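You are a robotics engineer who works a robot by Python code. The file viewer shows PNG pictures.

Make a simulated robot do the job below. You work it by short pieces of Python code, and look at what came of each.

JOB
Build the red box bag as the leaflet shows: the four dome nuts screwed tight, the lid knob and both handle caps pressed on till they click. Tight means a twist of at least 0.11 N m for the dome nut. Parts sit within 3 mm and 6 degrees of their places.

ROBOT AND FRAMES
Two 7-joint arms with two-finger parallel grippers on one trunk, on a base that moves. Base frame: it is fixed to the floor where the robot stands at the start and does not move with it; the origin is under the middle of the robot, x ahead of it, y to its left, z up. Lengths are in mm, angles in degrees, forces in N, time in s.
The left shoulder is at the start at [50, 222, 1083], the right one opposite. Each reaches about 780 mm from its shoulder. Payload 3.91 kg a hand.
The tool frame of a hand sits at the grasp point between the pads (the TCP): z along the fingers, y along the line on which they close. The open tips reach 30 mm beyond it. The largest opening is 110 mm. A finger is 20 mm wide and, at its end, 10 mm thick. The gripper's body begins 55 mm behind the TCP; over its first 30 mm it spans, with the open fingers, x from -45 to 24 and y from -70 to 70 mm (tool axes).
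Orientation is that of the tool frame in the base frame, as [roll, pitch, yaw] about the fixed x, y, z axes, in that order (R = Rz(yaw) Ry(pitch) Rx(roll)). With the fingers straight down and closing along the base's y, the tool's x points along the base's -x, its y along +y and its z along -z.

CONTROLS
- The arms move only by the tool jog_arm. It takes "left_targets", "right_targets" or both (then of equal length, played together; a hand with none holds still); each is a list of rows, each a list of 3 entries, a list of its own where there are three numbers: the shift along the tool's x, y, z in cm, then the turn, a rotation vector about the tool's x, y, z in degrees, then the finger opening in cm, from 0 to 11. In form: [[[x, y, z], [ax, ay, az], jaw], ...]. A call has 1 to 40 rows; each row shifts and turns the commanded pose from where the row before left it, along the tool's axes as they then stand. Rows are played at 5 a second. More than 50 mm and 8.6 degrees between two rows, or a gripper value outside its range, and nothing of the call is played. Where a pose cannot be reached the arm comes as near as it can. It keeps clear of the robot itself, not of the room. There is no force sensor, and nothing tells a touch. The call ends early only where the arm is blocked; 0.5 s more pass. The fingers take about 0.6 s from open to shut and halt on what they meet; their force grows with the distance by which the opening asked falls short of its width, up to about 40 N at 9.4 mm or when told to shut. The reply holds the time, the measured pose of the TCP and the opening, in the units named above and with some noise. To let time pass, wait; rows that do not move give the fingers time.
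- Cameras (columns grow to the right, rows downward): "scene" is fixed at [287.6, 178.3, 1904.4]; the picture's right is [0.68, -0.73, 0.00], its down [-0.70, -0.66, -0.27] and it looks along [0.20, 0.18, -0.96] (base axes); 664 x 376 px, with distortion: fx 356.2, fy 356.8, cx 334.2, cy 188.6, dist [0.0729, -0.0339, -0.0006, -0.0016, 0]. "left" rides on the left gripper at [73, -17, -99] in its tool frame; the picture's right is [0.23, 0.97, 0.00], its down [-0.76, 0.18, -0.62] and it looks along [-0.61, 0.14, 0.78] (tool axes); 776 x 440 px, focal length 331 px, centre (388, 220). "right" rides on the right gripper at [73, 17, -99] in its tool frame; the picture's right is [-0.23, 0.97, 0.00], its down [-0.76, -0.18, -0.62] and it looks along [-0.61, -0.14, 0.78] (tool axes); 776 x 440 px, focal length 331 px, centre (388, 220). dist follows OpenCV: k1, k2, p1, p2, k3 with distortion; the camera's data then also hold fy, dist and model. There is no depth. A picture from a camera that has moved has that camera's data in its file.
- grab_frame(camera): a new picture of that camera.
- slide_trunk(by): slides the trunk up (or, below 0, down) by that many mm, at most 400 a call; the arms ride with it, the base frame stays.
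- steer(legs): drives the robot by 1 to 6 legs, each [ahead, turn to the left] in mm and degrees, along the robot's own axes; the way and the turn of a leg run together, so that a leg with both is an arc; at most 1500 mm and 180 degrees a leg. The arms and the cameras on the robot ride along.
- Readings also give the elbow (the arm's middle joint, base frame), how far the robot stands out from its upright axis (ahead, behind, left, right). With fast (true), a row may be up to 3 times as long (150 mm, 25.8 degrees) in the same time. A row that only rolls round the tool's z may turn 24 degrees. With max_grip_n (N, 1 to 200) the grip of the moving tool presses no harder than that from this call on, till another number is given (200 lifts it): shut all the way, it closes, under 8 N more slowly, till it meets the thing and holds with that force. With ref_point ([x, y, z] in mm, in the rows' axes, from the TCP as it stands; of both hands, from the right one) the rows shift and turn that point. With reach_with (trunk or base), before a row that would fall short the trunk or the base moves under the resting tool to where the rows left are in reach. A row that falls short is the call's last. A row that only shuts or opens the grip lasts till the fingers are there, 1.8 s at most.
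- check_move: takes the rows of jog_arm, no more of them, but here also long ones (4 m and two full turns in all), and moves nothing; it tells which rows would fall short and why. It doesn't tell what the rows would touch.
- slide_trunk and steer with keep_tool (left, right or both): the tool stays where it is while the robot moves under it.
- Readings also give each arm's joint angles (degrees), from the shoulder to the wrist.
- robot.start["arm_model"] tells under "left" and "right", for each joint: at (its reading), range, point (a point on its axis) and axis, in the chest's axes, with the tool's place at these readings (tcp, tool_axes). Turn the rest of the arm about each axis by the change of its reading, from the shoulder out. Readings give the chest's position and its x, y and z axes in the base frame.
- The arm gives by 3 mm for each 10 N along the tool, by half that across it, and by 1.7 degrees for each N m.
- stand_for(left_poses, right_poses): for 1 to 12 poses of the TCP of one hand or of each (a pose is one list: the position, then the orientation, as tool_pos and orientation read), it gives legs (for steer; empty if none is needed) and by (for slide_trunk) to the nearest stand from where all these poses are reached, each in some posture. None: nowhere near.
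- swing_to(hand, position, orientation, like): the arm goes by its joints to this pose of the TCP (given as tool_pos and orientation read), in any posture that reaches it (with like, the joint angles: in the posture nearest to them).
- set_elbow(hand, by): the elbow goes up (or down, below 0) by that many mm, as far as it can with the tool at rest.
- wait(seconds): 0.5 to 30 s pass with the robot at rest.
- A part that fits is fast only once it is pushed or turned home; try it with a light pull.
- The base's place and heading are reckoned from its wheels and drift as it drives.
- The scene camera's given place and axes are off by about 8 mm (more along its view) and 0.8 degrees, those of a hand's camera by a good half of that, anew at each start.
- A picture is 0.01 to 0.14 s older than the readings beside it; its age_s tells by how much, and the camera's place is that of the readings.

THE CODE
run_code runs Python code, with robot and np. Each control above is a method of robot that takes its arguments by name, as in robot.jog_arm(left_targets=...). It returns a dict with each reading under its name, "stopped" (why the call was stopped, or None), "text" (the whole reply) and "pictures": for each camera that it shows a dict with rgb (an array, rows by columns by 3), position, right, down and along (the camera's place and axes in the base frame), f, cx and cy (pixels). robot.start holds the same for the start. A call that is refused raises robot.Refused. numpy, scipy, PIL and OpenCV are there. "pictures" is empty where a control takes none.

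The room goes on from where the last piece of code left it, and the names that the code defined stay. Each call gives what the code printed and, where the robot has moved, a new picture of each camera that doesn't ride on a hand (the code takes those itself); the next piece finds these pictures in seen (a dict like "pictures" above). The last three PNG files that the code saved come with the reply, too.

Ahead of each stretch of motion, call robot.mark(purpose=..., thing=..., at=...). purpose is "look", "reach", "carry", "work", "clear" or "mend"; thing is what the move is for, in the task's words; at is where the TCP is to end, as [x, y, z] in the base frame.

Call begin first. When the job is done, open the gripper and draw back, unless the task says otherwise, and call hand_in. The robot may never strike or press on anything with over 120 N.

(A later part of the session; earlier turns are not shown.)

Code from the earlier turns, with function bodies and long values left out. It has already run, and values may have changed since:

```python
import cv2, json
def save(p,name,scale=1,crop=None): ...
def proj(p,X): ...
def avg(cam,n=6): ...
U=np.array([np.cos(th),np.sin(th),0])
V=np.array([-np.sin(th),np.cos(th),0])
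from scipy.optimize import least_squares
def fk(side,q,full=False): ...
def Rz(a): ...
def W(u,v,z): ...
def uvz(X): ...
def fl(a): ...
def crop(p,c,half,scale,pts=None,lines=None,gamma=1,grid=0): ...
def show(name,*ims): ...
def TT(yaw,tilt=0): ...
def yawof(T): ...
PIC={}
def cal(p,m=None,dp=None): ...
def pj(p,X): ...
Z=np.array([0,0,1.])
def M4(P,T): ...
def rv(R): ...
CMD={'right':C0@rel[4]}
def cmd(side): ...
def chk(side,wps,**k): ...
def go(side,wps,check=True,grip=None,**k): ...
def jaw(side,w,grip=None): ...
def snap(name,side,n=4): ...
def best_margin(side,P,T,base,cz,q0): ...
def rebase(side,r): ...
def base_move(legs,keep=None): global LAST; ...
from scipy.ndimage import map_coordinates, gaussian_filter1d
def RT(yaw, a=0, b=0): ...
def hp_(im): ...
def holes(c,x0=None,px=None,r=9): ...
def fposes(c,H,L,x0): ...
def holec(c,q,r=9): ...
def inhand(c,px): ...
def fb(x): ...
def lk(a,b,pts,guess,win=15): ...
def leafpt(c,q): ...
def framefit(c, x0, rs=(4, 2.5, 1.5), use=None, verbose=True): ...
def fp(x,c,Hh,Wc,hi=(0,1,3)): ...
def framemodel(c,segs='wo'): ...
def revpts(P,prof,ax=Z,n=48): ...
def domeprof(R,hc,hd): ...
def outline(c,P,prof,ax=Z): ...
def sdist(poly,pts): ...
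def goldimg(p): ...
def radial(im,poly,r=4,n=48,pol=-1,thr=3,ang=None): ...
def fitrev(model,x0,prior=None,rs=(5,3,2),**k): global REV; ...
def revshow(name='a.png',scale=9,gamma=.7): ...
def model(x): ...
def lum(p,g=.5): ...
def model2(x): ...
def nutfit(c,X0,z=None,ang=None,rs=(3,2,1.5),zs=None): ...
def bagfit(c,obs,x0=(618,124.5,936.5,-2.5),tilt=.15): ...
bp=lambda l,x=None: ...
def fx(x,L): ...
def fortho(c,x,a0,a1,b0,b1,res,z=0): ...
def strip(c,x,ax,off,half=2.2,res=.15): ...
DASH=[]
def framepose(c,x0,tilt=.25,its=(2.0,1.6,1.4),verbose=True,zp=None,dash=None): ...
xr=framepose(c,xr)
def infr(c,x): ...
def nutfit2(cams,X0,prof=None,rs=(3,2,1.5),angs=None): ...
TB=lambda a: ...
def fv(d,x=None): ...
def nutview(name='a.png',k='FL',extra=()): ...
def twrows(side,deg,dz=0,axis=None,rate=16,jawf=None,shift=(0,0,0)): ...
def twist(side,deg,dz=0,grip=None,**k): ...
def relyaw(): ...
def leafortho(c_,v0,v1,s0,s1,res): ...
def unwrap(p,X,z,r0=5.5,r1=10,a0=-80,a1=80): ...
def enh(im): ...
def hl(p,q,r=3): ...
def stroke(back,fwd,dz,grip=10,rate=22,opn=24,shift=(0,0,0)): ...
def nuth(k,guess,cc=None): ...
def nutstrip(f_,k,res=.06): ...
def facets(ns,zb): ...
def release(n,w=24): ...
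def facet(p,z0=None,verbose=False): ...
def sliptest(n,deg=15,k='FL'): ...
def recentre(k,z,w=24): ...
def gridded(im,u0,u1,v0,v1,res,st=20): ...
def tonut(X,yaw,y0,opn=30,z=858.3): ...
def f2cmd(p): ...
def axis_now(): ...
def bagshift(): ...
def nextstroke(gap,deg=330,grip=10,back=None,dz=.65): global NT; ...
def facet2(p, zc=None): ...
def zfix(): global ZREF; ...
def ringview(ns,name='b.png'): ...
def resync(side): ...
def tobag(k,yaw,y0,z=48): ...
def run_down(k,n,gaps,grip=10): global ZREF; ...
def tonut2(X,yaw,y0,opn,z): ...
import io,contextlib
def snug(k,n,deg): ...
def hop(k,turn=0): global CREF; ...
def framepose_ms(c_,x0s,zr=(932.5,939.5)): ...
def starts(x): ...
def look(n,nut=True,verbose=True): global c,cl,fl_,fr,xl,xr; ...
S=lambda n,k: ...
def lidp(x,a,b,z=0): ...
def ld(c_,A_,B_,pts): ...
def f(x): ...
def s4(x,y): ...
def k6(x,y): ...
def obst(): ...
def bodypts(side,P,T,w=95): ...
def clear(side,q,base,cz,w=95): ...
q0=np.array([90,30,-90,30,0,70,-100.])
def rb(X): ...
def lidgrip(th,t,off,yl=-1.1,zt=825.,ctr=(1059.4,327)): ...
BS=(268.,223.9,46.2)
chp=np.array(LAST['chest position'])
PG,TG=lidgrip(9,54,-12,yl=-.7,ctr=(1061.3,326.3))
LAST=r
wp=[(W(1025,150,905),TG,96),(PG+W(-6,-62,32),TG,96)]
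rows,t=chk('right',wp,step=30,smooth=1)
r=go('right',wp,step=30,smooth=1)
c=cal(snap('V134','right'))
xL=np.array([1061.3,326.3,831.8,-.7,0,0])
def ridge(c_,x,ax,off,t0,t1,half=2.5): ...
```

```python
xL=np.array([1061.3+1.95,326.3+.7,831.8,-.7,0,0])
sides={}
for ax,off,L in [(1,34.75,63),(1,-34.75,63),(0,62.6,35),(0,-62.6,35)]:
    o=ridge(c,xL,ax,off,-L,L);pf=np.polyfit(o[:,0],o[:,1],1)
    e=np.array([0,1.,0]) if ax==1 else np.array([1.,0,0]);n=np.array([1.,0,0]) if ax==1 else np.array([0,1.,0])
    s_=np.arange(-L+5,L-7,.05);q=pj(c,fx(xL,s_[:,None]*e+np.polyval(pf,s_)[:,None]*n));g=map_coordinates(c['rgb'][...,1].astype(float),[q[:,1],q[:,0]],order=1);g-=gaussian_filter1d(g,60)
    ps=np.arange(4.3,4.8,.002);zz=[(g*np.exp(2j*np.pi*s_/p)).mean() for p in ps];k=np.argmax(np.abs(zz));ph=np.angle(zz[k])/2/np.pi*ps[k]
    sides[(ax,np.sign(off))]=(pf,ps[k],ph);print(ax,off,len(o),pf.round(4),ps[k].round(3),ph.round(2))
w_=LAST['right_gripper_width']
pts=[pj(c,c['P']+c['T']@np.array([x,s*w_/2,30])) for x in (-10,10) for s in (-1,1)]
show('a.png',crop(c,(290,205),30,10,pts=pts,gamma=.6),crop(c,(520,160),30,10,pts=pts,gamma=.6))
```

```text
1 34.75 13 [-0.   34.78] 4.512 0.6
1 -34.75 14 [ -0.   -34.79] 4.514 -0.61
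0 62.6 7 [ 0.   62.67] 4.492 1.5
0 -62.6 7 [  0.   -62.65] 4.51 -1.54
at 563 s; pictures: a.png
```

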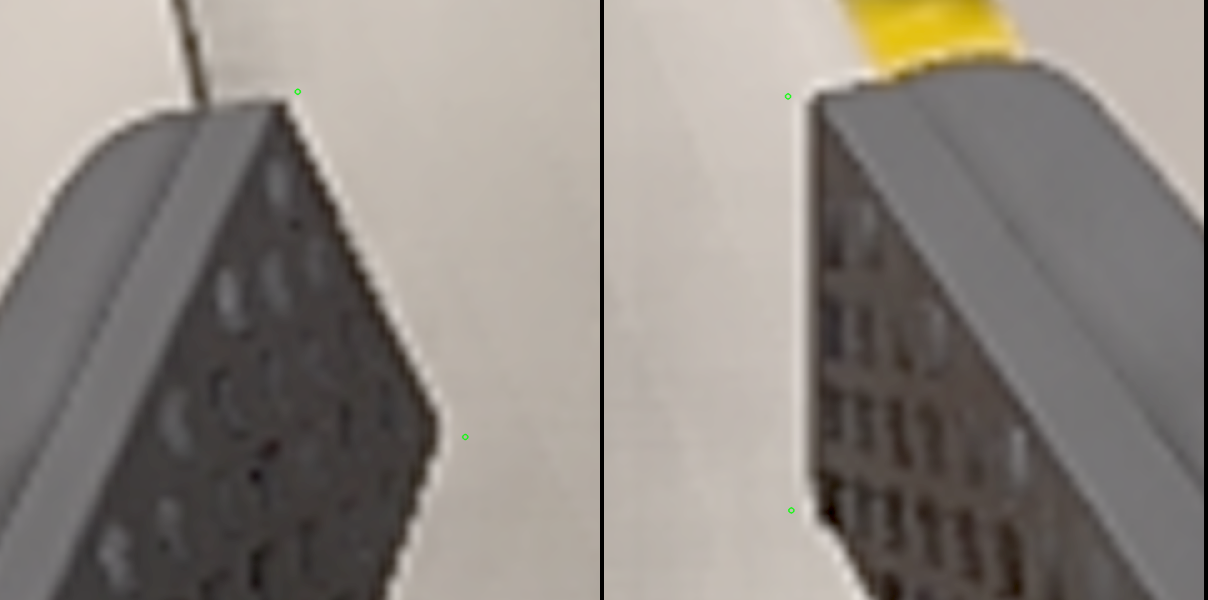

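```python
sc_=1.0045
DASHL=[]
for (ax,sg),(pf,p,ph) in sides.items():
    L=60 if ax==1 else 31.5;p=4.533;ph={(1,1):.605,(1,-1):-.605,(0,1):1.53,(0,-1):-1.53}[(ax,int(sg))]
    for k in range(-20,20):
        t=ph+k*p
        if abs(t)<L-1: DASHL.append((ax,sg*(34.94 if ax==1 else 62.94),t))
xL=framepose(c,xL+np.array([0,-.3,-.7,0,0,0]),dash=DASHL)
framepose(cal(PIC['V133']),np.array([1061.3,326.3,831,-.7,0,0]),dash=DASHL)
sc=avg('scene')
q=np.array(LAST['right_joint angles']);ch=np.array(LAST['chest position']);Rc=np.array(LAST['chest axes']).T
P,T,pts=fk('right',q,True);pts=pts@Rc.T+ch;print(uvz(pts).round())
el,wr=pts[3],pts[5];ax_=(wr-el)/np.linalg.norm(wr-el);lines=[]
sd=np.cross(ax_,el-sc['position']);sd/=np.linalg.norm(sd)
for s in (-38,0,38): lines.append((proj(sc,el+sd*s),proj(sc,wr+sd*s)))
lines.append((proj(sc,W(792,174,821)),proj(sc,W(947,174,1090))))
show('a.png',crop(sc,(380,100),(55,85),6,lines=lines),crop(sc,(380,100),(55,85),6))
qq=q.copy()
def ik_sw(P,T,q0,zel):
    Pc=Rc.T@(P-ch);Tc=Rc.T@T
    def f(q):
        p,t,pp=fk('right',q,True);return np.r_[5*(p-Pc),1000*cv2.Rodrigues(t@Tc.T)[0].ravel(),(pp[3][2]+ch[2]-zel)]
    return least_squares(f,q0,max_nfev=80).x
for th,t,off in [(9,54,-12),(9,54,0),(9,57,0),(11,54,0),(11,57,0),(13,55,0)]:
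    P,T=lidgrip(th,t,off,yl=xL[3],ctr=xL[:2],zt=825.5);qq=ik_sw(P,T,q,1016)
    print(th,t,off,qq.round(),clear('right',qq,(*uvz(ch)[:2],46.2),ch[2]))
```

```text
frame [1063.26  327.55  831.09   -0.6    -0.      0.05] n 79 79 mad 0.03 0.11
frame [1061.55  326.61  831.71   -0.79   -0.01    0.01] n 76 73 mad 0.09 0.15
[[ 415.  152. 1061.]
 [ 461.  108. 1061.]
 [ 544.   76. 1052.]
 [ 745.   20. 1029.]
 [ 838.   27. 1018.]
 [1024.   82.  994.]
 [1031.  126.  961.]]
9 54 -12 [ 77.  52. -91.  21. -27.  64. -85.] [('fore-leaf', 15), ('hand-strut', 19), ('up-bag', 25), ('wrist-table', 37)]
9 54 0 [ 78.  50. -94.  19. -25.  64. -85.] [('fore-leaf', 4), ('hand-strut', 20), ('up-bag', 25), ('wrist-table', 37)]
9 57 0 [  79.   50. -104.   19.  -10.   63.  -90.] [('fore-leaf', 9), ('hand-strut', 18), ('up-bag', 25), ('wrist-table', 32)]
11 54 0 [ 76.  54. -87.  27. -32.  59. -81.] [('fore-leaf', 12), ('hand-strut', 18), ('up-bag', 25), ('wrist-table', 37)]
11 57 0 [ 77.  54. -93.  27. -22.  58. -85.] [('hand-strut', 16), ('fore-leaf', 18), ('up-bag', 25), ('wrist-table', 32)]
13 55 0 [ 75.  56. -87.  33. -32.  54. -78.] [('hand-strut', 15), ('fore-leaf', 18), ('up-bag', 24), ('wrist-table', 35)]
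at 563 s; pictures: a.png
```

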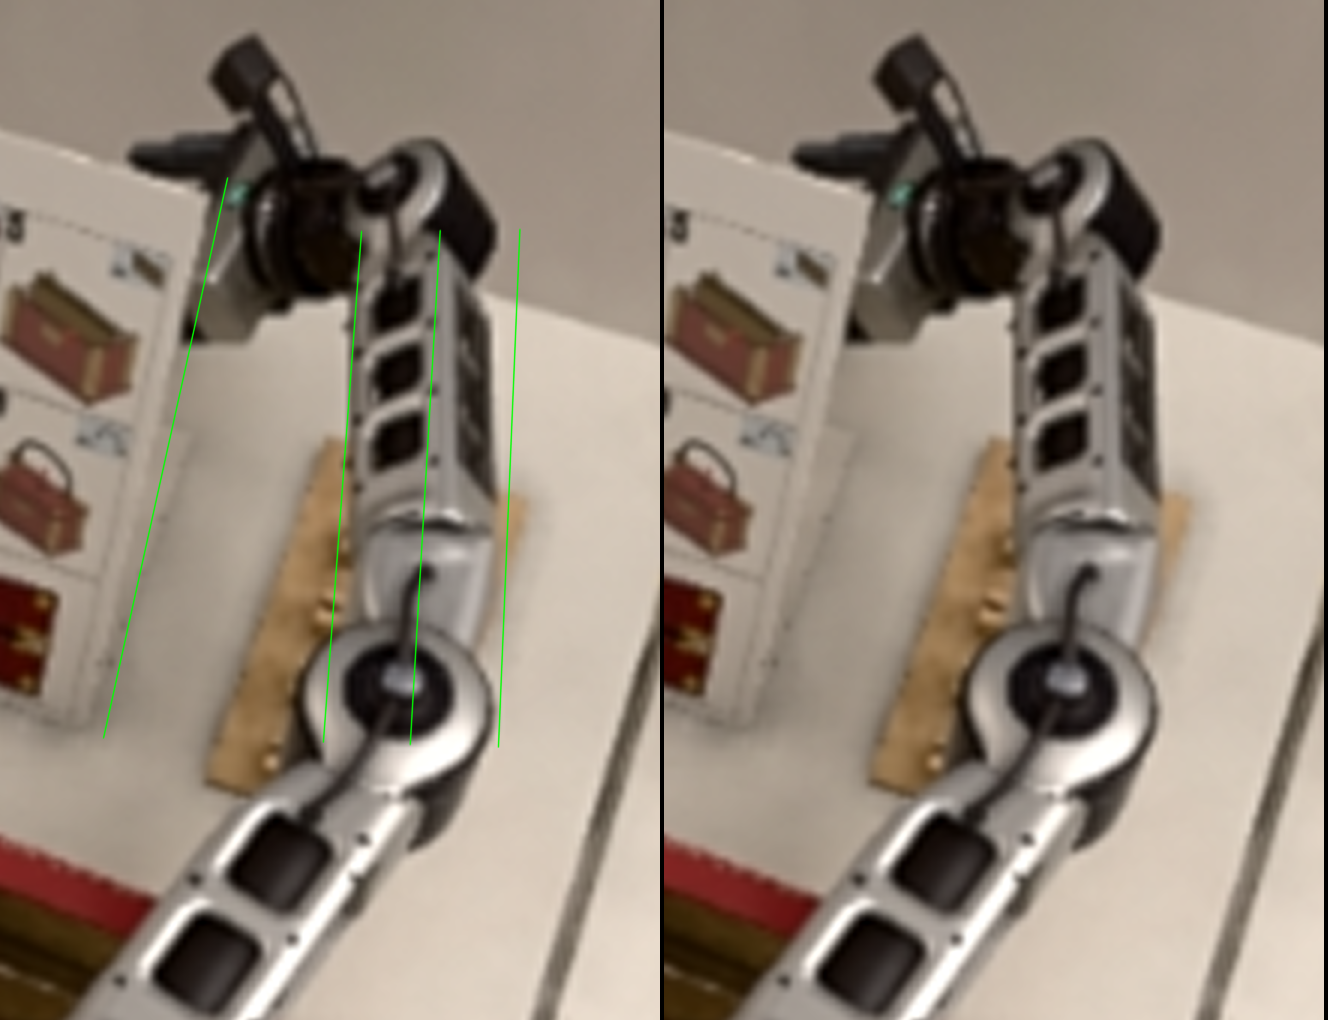

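```python
def lidgrip2(th,t,off,x,depth):
    T=TT(-90+x[3]-th,-t);C=fx(x,[0,off,-depth]);return C-T@np.array([-10,0,30]),T
PG,TG=lidgrip2(10.5,55,1,xL,6.8)
dP=c['P']-cmd('right')[0];print('est-cmd',uvz(dP).round(2))
PG=PG-dP
robot.mark(purpose='reach',thing='lid',at=fl(PG))
r=go('right',[(PG+W(-1,-14,14),TG,96,22),(PG+Z*1.5,TG,96,9)],smooth=1)
c=cal(snap('V135','right'));xL=framepose_ms.__wrapped__ if False else xL
def lidpose(c_,x0,d=1.5):
    best=None
    for dd in [(0,0,0),(d,0,0),(-d,0,0),(0,d,0),(0,-d,0),(0,0,d),(0,0,-d),(0,d,d),(0,-d,-d),(0,-d,d),(0,d,-d)]:
        b=io.StringIO()
        try:
            with contextlib.redirect_stdout(b): x=framepose(c_,np.array(x0)+np.r_[dd,0,0,0],dash=DASHL,tilt=30,its=(2.2,2,1.6,1.4))
        except Exception as e: continue
        t=b.getvalue().split();i=t.index('n');n=int(t[i+1]);m1=float(t[i+4]);m2=float(t[i+5]) if t[i+5]!='None' else 1
        s=n/(1+(m1/.06)**2+(m2/.25)**2)
        if best is None or s>best[0]: best=(s,x,b.getvalue())
    print('lid',best[2].strip()[6:]);return best[1]
xL=lidpose(c,xL)
f_=infr(c,xL)
for s in (-1,1): print((f_['P']+f_['T']@np.array([-10,s*48,30])).round(2))
print(clear('right',np.array(r['right_joint angles']),(*uvz(r['chest position'])[:2],46.2),r['chest position'][2]))
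save(c,'a.png',1.5)
```

```text
est-cmd [-0.21 -0.57  0.47]
right cmd [1059.8, 310.6, 850.7] yaw -101.1 | cam-cmd [-0.2, 1.0, -0.3] rd-cmd [-1.4, -0.1, -0.1] rot [-0.19, -0.22, 0.14] w 95.1 q [73, 54, -79, 29, -37, 59, -80] elb [755.0, 81.0, 1009.0] cz 1061.1 t 565.2 
lid [1063.02  327.86  831.83   -0.55   -0.02    0.24] n 62 62 mad 0.03 0.1
[-47.15  10.08  -7.  ]
[47.26 -7.31 -6.28]
[('hand-strut', 15), ('fore-leaf', 16), ('up-bag', 20), ('wrist-table', 36)]
at 565 s; pictures: scene, a.png
```

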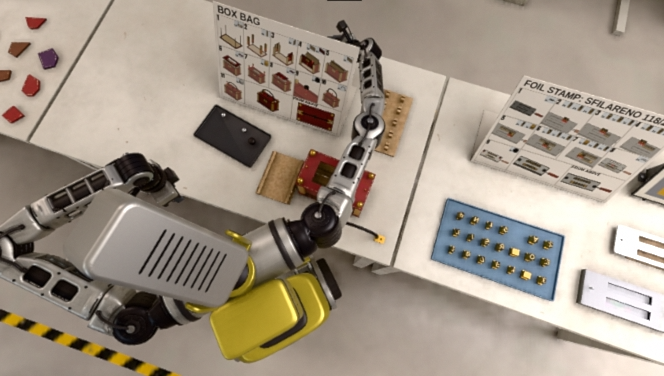

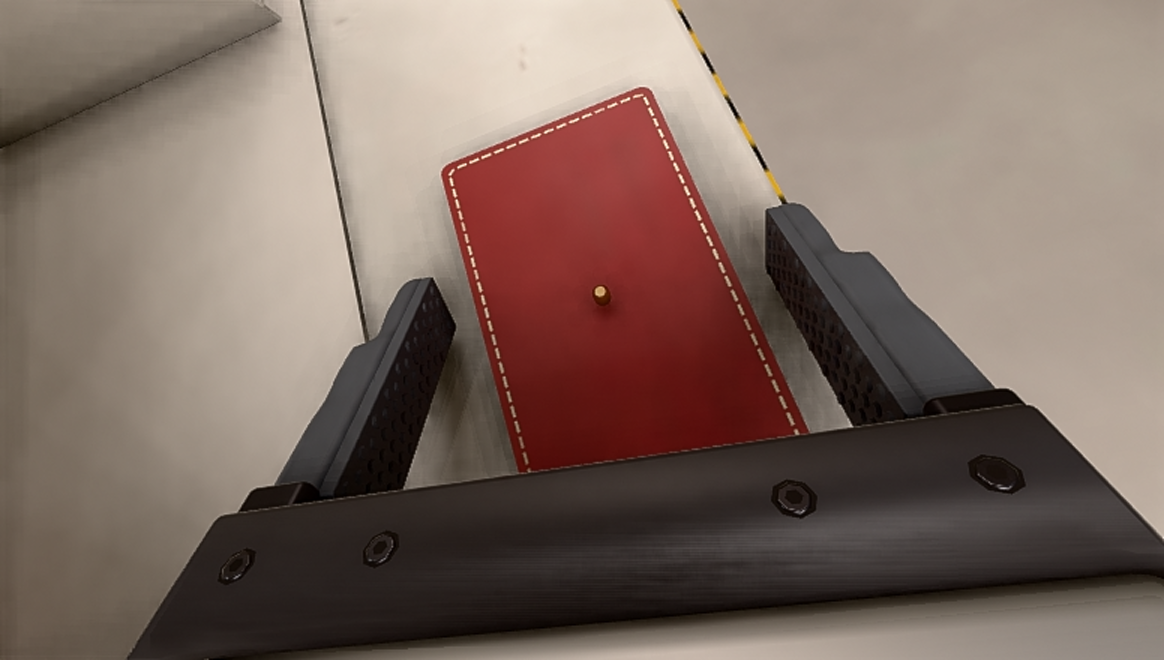

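```python
r=jaw('right',0,grip=11)
c=cal(snap('V136','right'))
def lidms(c_,x0,yaws=(0,-2,-4,-6,-8,-10,-11)):
    best=None
    for dy in yaws:
        b=io.StringIO()
        try:
            with contextlib.redirect_stdout(b): x=lidpose(c_,np.array(x0)+np.array([0,0,0,dy,0,0]))
        except Exception as e: continue
        t=b.getvalue().split();i=t.index('n');n=int(t[i+1]);m1=float(t[i+4]);m2=float(t[i+5]) if t[i+5]!='None' else 1
        s=n/(1+(m1/.06)**2+(m2/.25)**2)
        if best is None or s>best[0]: best=(s,x,b.getvalue())
    print(best[2].strip());return best[1]
x1=lidms(c,xL)
f_=infr(c,x1);w_=r['right_gripper_width']
for s in (-1,1): print((f_['P']+f_['T']@np.array([-10,s*w_/2,30])).round(2))
save(c,'a.png',1.5)
```

```text
right cmd [1059.8, 310.6, 850.7] yaw -101.1 | cam-cmd [-0.1, 0.4, -0.1] rd-cmd [-1.9, -0.1, 0.1] rot [-0.14, -0.17, 0.17] w 73.5 q [73, 54, -79, 29, -37, 59, -80] elb [754.0, 78.0, 1009.0] cz 1061.1 t 567.2 
lid [1062.38  331.8   827.9   -10.97   -0.89   -4.74] n 48 48 mad 0.02 0.2
[-35.8   -2.51   0.3 ]
[37.45 -2.51 -5.68]
at 567 s; pictures: scene, a.png
```

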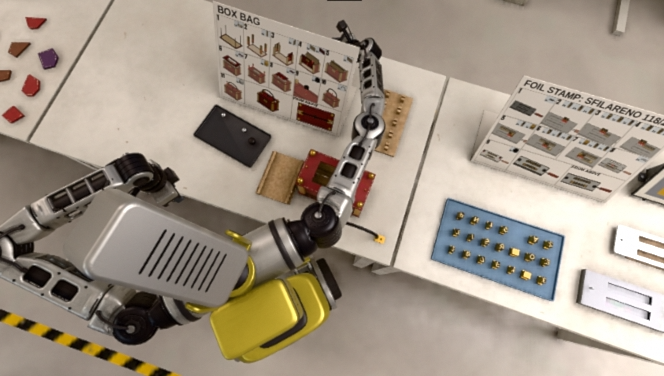

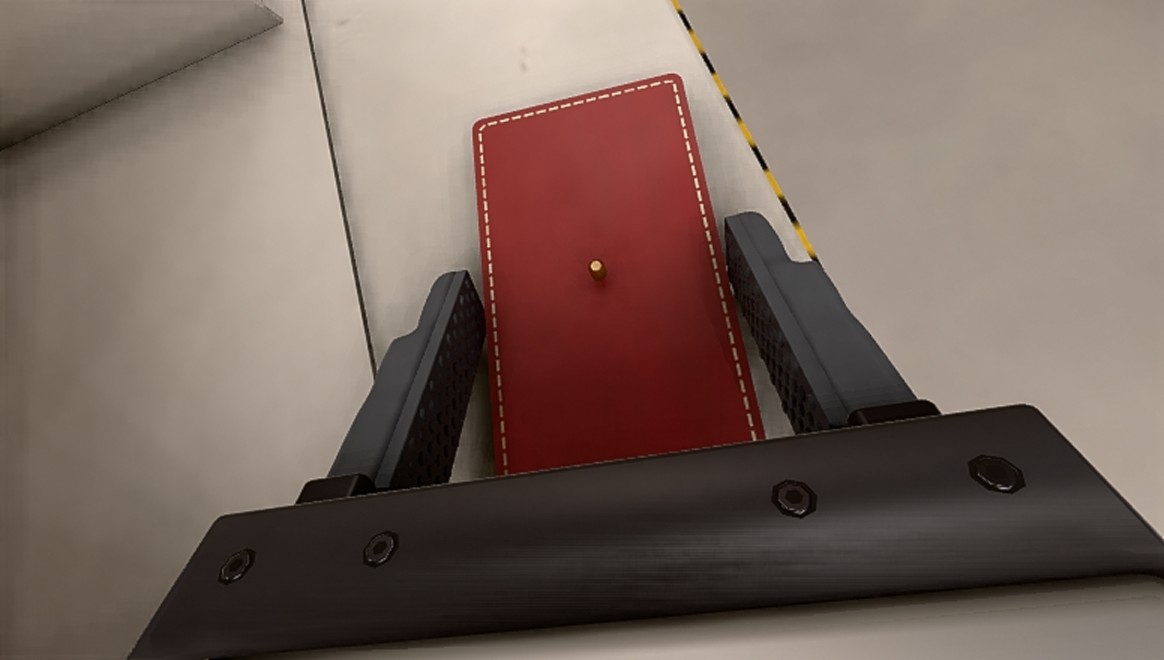

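```python
x2=np.array([1063,327.9,831.8,-11,0,.2])
show('a.png',fortho(c,x2,-50,50,-50,75,.1))
for ax,off,L0,L1 in [(1,34.,-35,63),(1,-34.,-35,63),(0,63,-35,35)]:
    o=ridge(c,x2,ax,off,L0,L1,half=3.5);print(ax,off,o.round(2).tolist())
```

```text
1 34.0 [[-30.5, 33.37], [-21.5, 33.36], [-12.5, 33.35], [-3.5, 33.33], [5.5, 33.34], [14.5, 33.34], [23.5, 33.33], [32.5, 33.34], [41.5, 33.33], [50.5, 33.32]]
1 -34.0 [[-30.5, -33.77], [-21.5, -33.75], [-12.5, -33.75], [-3.5, -33.79], [5.5, -33.79], [14.5, -33.79], [23.5, -33.8], [32.5, -33.81], [41.5, -33.82], [50.5, -33.86]]
0 63 [[-30.5, 61.52]]
at 567 s; pictures: a.png
```

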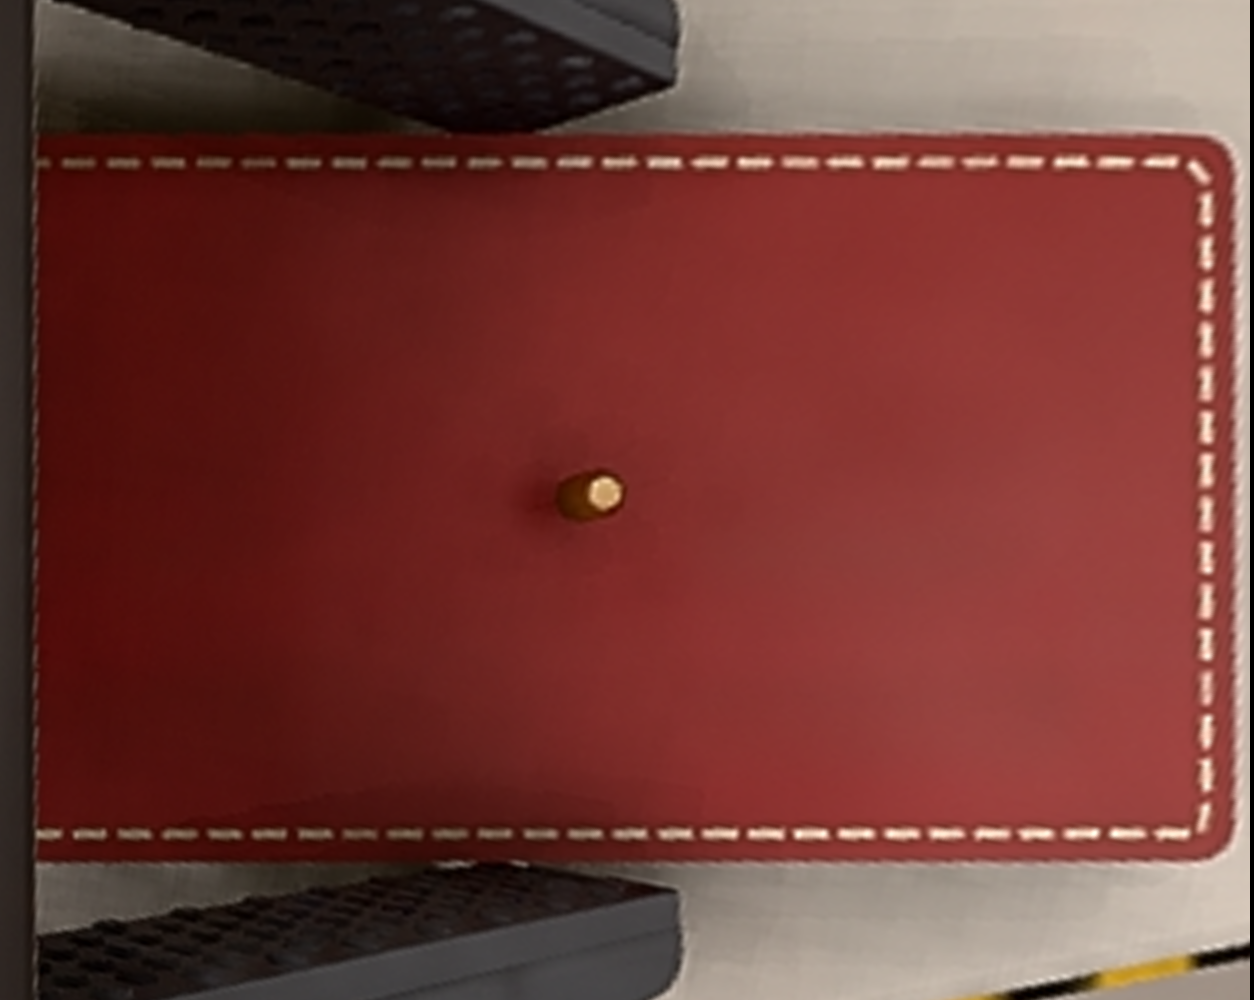

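```python
def dashobs(c,x,DD,half,sa=1):
    g=c['rgb'][...,1].astype(float);R_=c['rgb'][...,0].astype(float);obs=[];S_=np.array([sa,1,1])
    for ax,off,t in DD:
        e=np.array([0,1.,0]) if ax==1 else np.array([1.,0,0]);n=np.array([1.,0,0]) if ax==1 else np.array([0,1.,0]);L0=e*t+n*off
        q0=pj(c,fx(x,L0*S_))
        if not(6<q0[0]<770 and 6<q0[1]<434) or (fx(x,L0)-c['position'])@c['along']<30: continue
        s_=np.linspace(-4.53,4.53,37)[:-1];d_=np.arange(-half,half+.01,.1);q=pj(c,fx(x,(L0+s_[:,None,None]*e+d_[None,:,None]*n)*S_))
        G=map_coordinates(g,[q[...,1],q[...,0]],order=1);Rr=map_coordinates(R_,[q[...,1],q[...,0]],order=1)
        pr=G[9:27].mean(0);k=int(np.argmax(pr));inn=0 if off>0 else -1
        if k<3 or k>len(pr)-4 or pr[k]-max(pr[:k].min(),pr[k:].min())<14 or Rr[9:27,inn].mean()<1.3*G[9:27,inn].mean(): continue
        lv=pr[k]-.5*(pr[k]-max(pr[:k].min(),pr[k:].min()));a=k;b=k
        while pr[a-1]>lv and a>1:a-=1
        while b<len(pr)-2 and pr[b+1]>lv:b+=1
        w=pr[a:b+1]-lv;dc=(w*d_[a:b+1]).sum()/w.sum()
        al=G[:,a:b+1].mean(1);z=(al*np.exp(2j*np.pi*s_/4.53)).mean();sc_=np.angle(z)/2/np.pi*4.53
        obs.append((L0,pj(c,fx(x,(L0+e*sc_*(abs(z)>4)+n*dc)*S_)),e,abs(z)>4))
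    return obs
def lidfit(c,x0,its=(2.2,2,1.6,1.4),verbose=True,sap=None,DD=None):
    x=np.array(x0,float)
    for half in its:
        obs=dashobs(c,x,DD or DASHL,half,x[6])
        L=np.array([o[0] for o in obs]);Q=np.array([o[1] for o in obs]);E=np.array([o[2] for o in obs]);ok=np.array([o[3] for o in obs])
        t_=pj(c,fx(x,L+E))-pj(c,fx(x,L));t_/=np.linalg.norm(t_,axis=1)[:,None];n_=np.stack([-t_[:,1],t_[:,0]],1)
        def f(y):
            r=pj(c,fx(y,L*np.array([y[6],1,1])))-Q;return np.r_[(r*n_).sum(1)/.25,(r*t_).sum(1)*ok/.5,(y[6]-(sap[0] if sap else x0[6]))/(sap[1] if sap else .02)]
        xs=x.copy();k=np.array([1,1,1,1,1,1,.02]);s=least_squares(lambda d:f(xs+(d-1)*k),np.ones(7),loss='cauchy');x=xs+(s.x-1)*k
    m1=np.median(abs(s.fun[:len(obs)]))*.25;m2=np.median(abs(s.fun[len(obs):2*len(obs)][ok]))*.5
    if verbose: print('lid',x[:6].round(2),x[6].round(4),'n',len(obs),'ends',int((E[:,0]==1).sum()),'mad %.2f %.2f'%(m1,m2))
    return x
x1=lidfit(c,np.r_[fx(x2,[-.2,7.7,0])@U,fx(x2,[-.2,7.7,0])@V,831.8,-11,0,.2,.96])
def Mx(x): return M4(W(*x[:3]),RT(*x[3:6]))
def xM(M,sa=None):
    s=least_squares(lambda a:rv(RT(*a)@M[:3,:3].T),[yawof0(M),0,0]);return np.r_[uvz(M[:3,3]),s.x,[] if sa is None else [sa]]
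def yawof0(M): d=uvz(M[:3,0]);return np.degrees(np.arctan2(d[1],d[0]))
GL=np.linalg.inv(M4(c['P'],c['T']))@Mx(x1)
f_=infr(c,x1);print([(f_['P']+f_['T']@np.array([-10,s*36.8,30])).round(2) for s in (-1,1)])
P0,T0=cmd('right')
robot.mark(purpose='carry',thing='lid',at=fl(W(619,110,965)))
r=go('right',[(P0+W(0,-5,14),T0,None,10),(P0+W(-2,-45,32),T0,None,22)],smooth=1)
c=cal(snap('V137','right'))
xe=xM(M4(c['P'],c['T'])@GL,x1[6]);print(xe.round(2));x1=lidfit(c,xe)
save(c,'a.png',1.5)
```

```text
lid [1064.31  336.05  831.07  -10.98    0.11    0.31] 0.9656 n 65 ends 14 mad 0.03 0.17
[array([-36.8 ,  -7.07,  -6.08]), array([36.8 , -7.05, -5.47])]
right cmd [1057.8, 265.6, 882.7] yaw -101.1 | cam-cmd [0.1, 0.8, -0.5] rd-cmd [-1.7, 1.0, -1.2] rot [-0.16, -0.18, 0.14] w 72.9 q [75, 63, -79, 37, -39, 61, -77] elb [749.0, 38.0, 1024.0] cz 1061.1 t 568.7 
[1062.41  291.44  862.62  -11.01    0.09    0.3     0.97]
lid [1062.41  291.44  862.63  -11.01    0.09    0.28] 0.9653 n 65 ends 14 mad 0.03 0.18
at 569 s; pictures: scene, a.png
```

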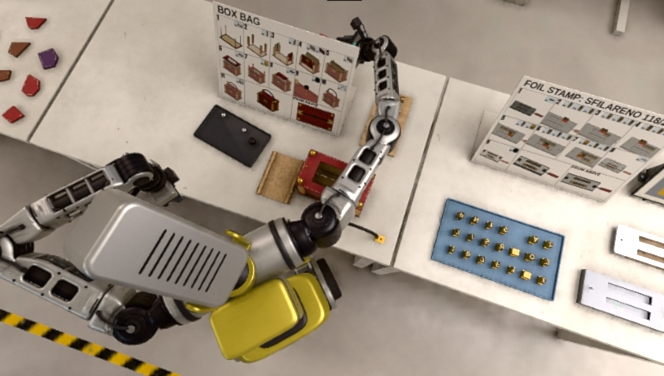

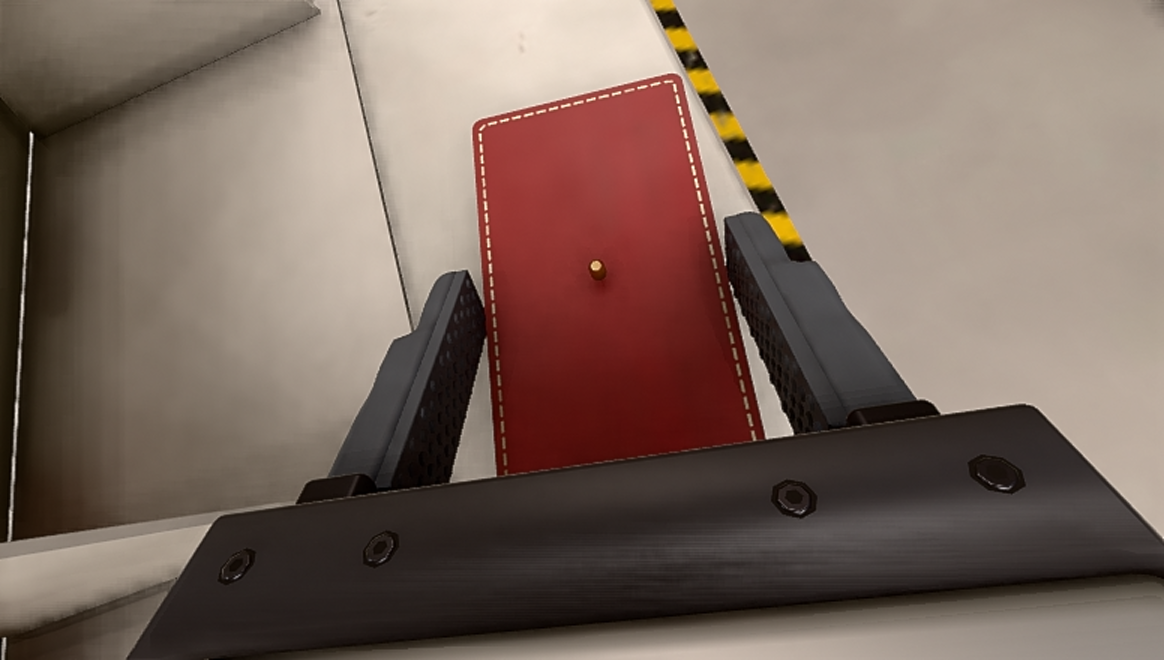

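```python
T1=TT(-97,-55)
r=go('right',[(W(1035,160,903),T0),(W(985,70,918),TT(-99,-55)),(W(900,42,924),T1),(W(825,38,926),T1)],step=35,smooth=2)
r=robot.slide_trunk(by=100);LAST=r
for s_ in ('left','right'): rebase(s_,r)
if r['stopped']: raise RuntimeError(r['stopped'])
c=cal(snap('V138','right'));xe=xM(M4(c['P'],c['T'])@GL,x1[6]);print(xe.round(2));x1=lidfit(c,xe)
r=base_move([[0,-56]],keep='right')
c=cal(snap('V139','right'));xe=xM(M4(c['P'],c['T'])@GL,x1[6]);print(xe.round(2));x1=lidfit(c,xe)
save(c,'a.png',1.5)
```

```text
right cmd [825.0, 38.0, 926.0] yaw -97.0 | cam-cmd [2.2, -0.3, -0.5] rd-cmd [0.1, -1.4, 0.1] rot [-0.13, 0.15, -0.14] w 72.9 q [70, 127, -89, 99, -21, 62, -91] elb [536.0, -174.0, 1117.0] cz 1057.7 t 571.8 
left cmd [432.3, 536.7, 1045.9] yaw -33.4 | cam-cmd [-0.1, -0.0, -0.3] rd-cmd [0.1, 0.0, 0.3] rot [0.0, 0.0, 0.0] w 35.2 q [112, 36, -98, 121, 108, -85, 4] elb [191.0, 697.0, 1253.0] cz 1161.4 t 573.6 
right cmd [826.6, 37.9, 1024.6] yaw -97.0 | cam-cmd [0.8, 0.0, 0.1] rd-cmd [-0.8, -0.0, -0.1] rot [-0.0, -0.0, 0.0] w 72.9 q [72, 127, -90, 99, -22, 62, -91] elb [537.0, -177.0, 1213.0] cz 1161.4 t 573.6 
[ 829.66   63.57 1004.96   -7.05    0.06    0.68    0.97]
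lid [ 829.65   63.56 1004.96   -7.03    0.05    0.67] 0.9653 n 65 ends 14 mad 0.02 0.16
robot [266.55 226.21] -10.899999999999999 None
left cmd [618.8, 257.6, 1045.3] yaw -90.3 | cam-cmd [-0.5, -0.5, -0.4] rd-cmd [0.5, 0.5, 0.4] rot [-0.0, 0.0, 0.0] w 35.2 q [112, 36, -98, 121, 108, -86, 4] elb [620.0, 544.0, 1248.0] cz 1160.4 t 582.4 
right cmd [823.5, 29.4, 1024.8] yaw -97.7 | cam-cmd [0.6, 0.1, 0.7] rd-cmd [-0.6, -0.1, -0.7] rot [0.0, 0.0, -0.0] w 72.9 q [80, 28, -74, 53, -52, 75, -74] elb [520.0, -169.0, 1120.0] cz 1160.4 t 582.4 
[ 827.04   54.99 1005.     -7.76   -0.09    0.33    0.97]
lid [ 827.03   54.98 1004.98   -7.73   -0.11    0.31] 0.9654 n 65 ends 14 mad 0.03 0.14
at 582 s; pictures: scene, a.png
```

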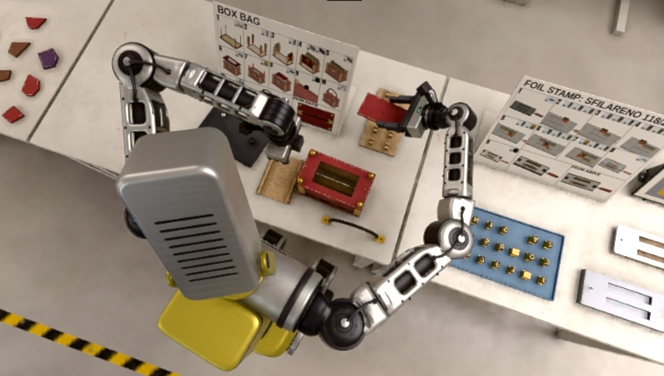

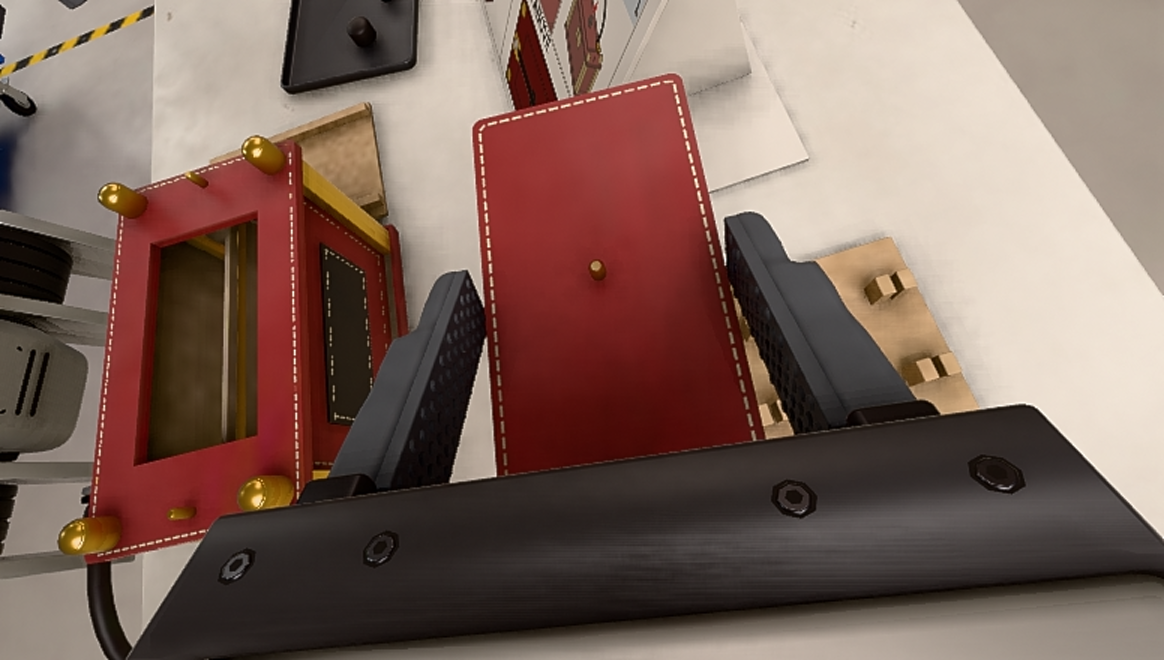

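```python
def wide(c_,x,d=(-6,-3,0,3,6),dy=(0,-1)):
    return framepose_ms(c_,[np.r_[x[0]+a,x[1]+b,937,x[3]+y,0,0] for a in d for b in d for y in dy],(932,941))
xr=wide(c,xr)
cl=cal(snap('L139','left'));xl=wide(cl,xr)
im=fortho(c,xr,-60,60,-105,105,.15)
def fbox(im,a0,b0,res,pts,col=(0,255,0)):
    for a,b in pts: cv2.circle(im,(int(round((b-b0)/res*16)),int(round((a-a0)/res*16))),40,col,1,cv2.LINE_AA,4)
    return im
fbox(im,-60,-105,.15,[(a,b) for a in (-34,34) for b in (-62,62)]+[(0,90),(0,-90)])
show('a.png',im)
im=fortho(cl,xl,-60,60,-105,105,.15);fbox(im,-60,-105,.15,[(a,b) for a in (-34,34) for b in (-62,62)]+[(0,90),(0,-90)]);show('b.png',im)
save(cl,'c.png',1.5)
```

```text
frame [618.6  124.4  936.78  -3.3   -0.06   0.15] n 105 105 mad 0.1 0.15
frame [616.56 123.92 935.54  -3.38   0.     0.01] n 34 34 mad 0.04 0.11
at 582 s; pictures: a.png, b.png, c.png
```

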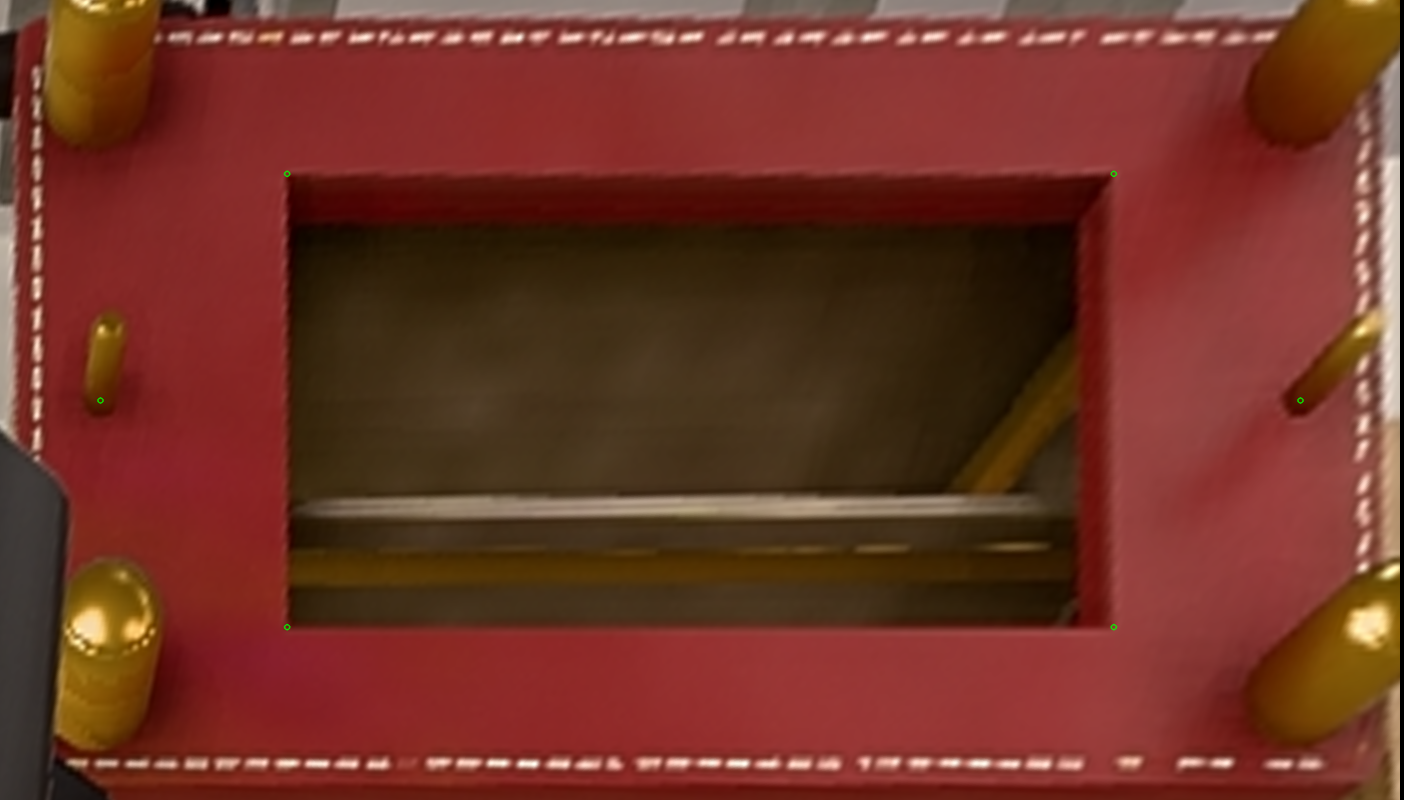

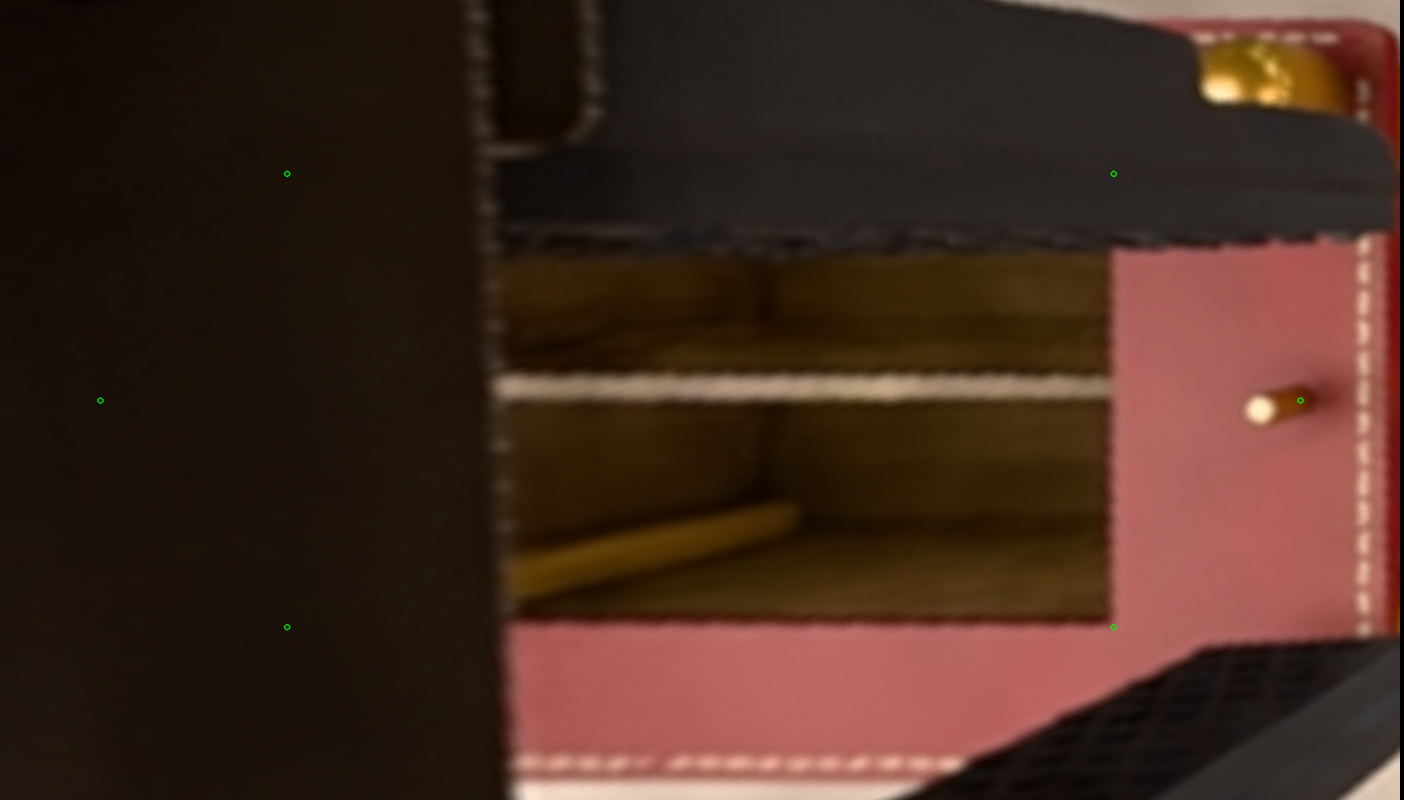

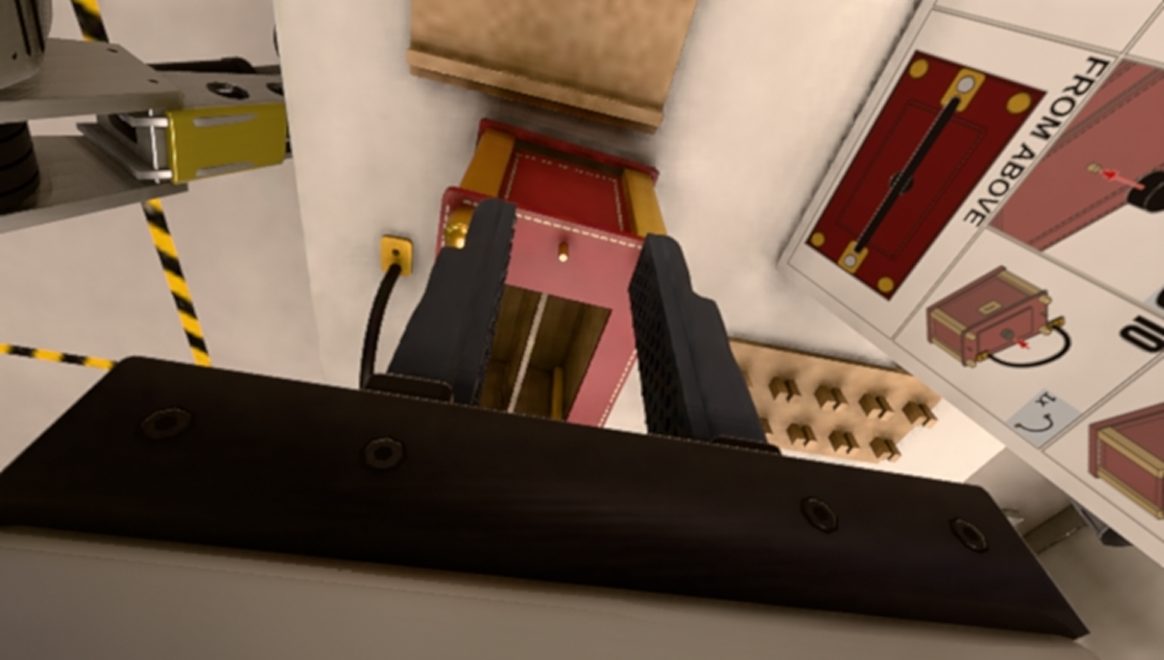

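```python
GL=np.linalg.inv(M4(c['P'],c['T']))@Mx(x1)
def hand_for(G,rel):   # rel: part pose in frame coords (4x4)
    Mh=Mx(xr)@rel@np.linalg.inv(G); Me=M4(c['P'],c['T']); Mc=Mh@np.linalg.inv(Me)@CMD['right'] if False else None
    P0,T0=cmd('right');return Mh[:3,3]-(c['P']-P0),Mh[:3,:3]@c['T'].T@T0
Pa,Ta=hand_for(GL,M4(np.array([0,0,19.]),np.eye(3)))
print(uvz(Pa).round(1),yawof(Ta))
robot.mark(purpose='carry',thing='lid',at=fl(Pa-Z*13))
a=uvz(Pa)
r=go('right',[(W(730,70,1020),TT(-95,-55)),(W(a[0]+8,a[1]-3,1004),Ta),(Pa,Ta,None,14)],step=35,smooth=2)
def lidrel(n):
    global c,xr,x1,GL
    c=cal(snap('V%d'%n,'right'));xr=framepose_ms(c,[xr]+[xr+np.array([a,b,0,0,0,0]) for a in (-1.5,1.5) for b in (-1.5,1.5)],(930,945))
    x1=lidfit(c,xM(M4(c['P'],c['T'])@GL,x1[6]));GL=np.linalg.inv(M4(c['P'],c['T']))@Mx(x1)
    R_=np.linalg.inv(Mx(xr))@Mx(x1);print('lid in frame',R_[:3,3].round(2),rv(R_[:3,:3]).round(2));return R_
R_=lidrel(140)
save(c,'a.png',1.5);cl=cal(snap('L140','left'));show('b.png',crop(cl,(375,205),(90,70),6))
```

```text
[617.1  98.7 975.5] -93.3101047017939
right cmd [617.1, 98.7, 975.5] yaw -93.3 | cam-cmd [0.6, 1.5, 1.3] rd-cmd [-1.3, 1.5, 1.0] rot [0.13, -0.14, -0.06] w 72.9 q [68, 55, -79, 116, -64, 48, -54] elb [408.0, -261.0, 1095.0] cz 1163.5 t 584.7 
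frame [618.67 124.29 936.77  -3.27   0.01   0.2 ] n 51 50 mad 0.03 0.13
lid [618.52 125.2  956.4   -3.35   0.02   0.04] 0.9654 n 64 ends 14 mad 0.03 0.16
lid in frame [-0.28  0.9  19.63] [ 0.02 -0.16 -0.07]
at 585 s; pictures: scene, a.png, b.png
```

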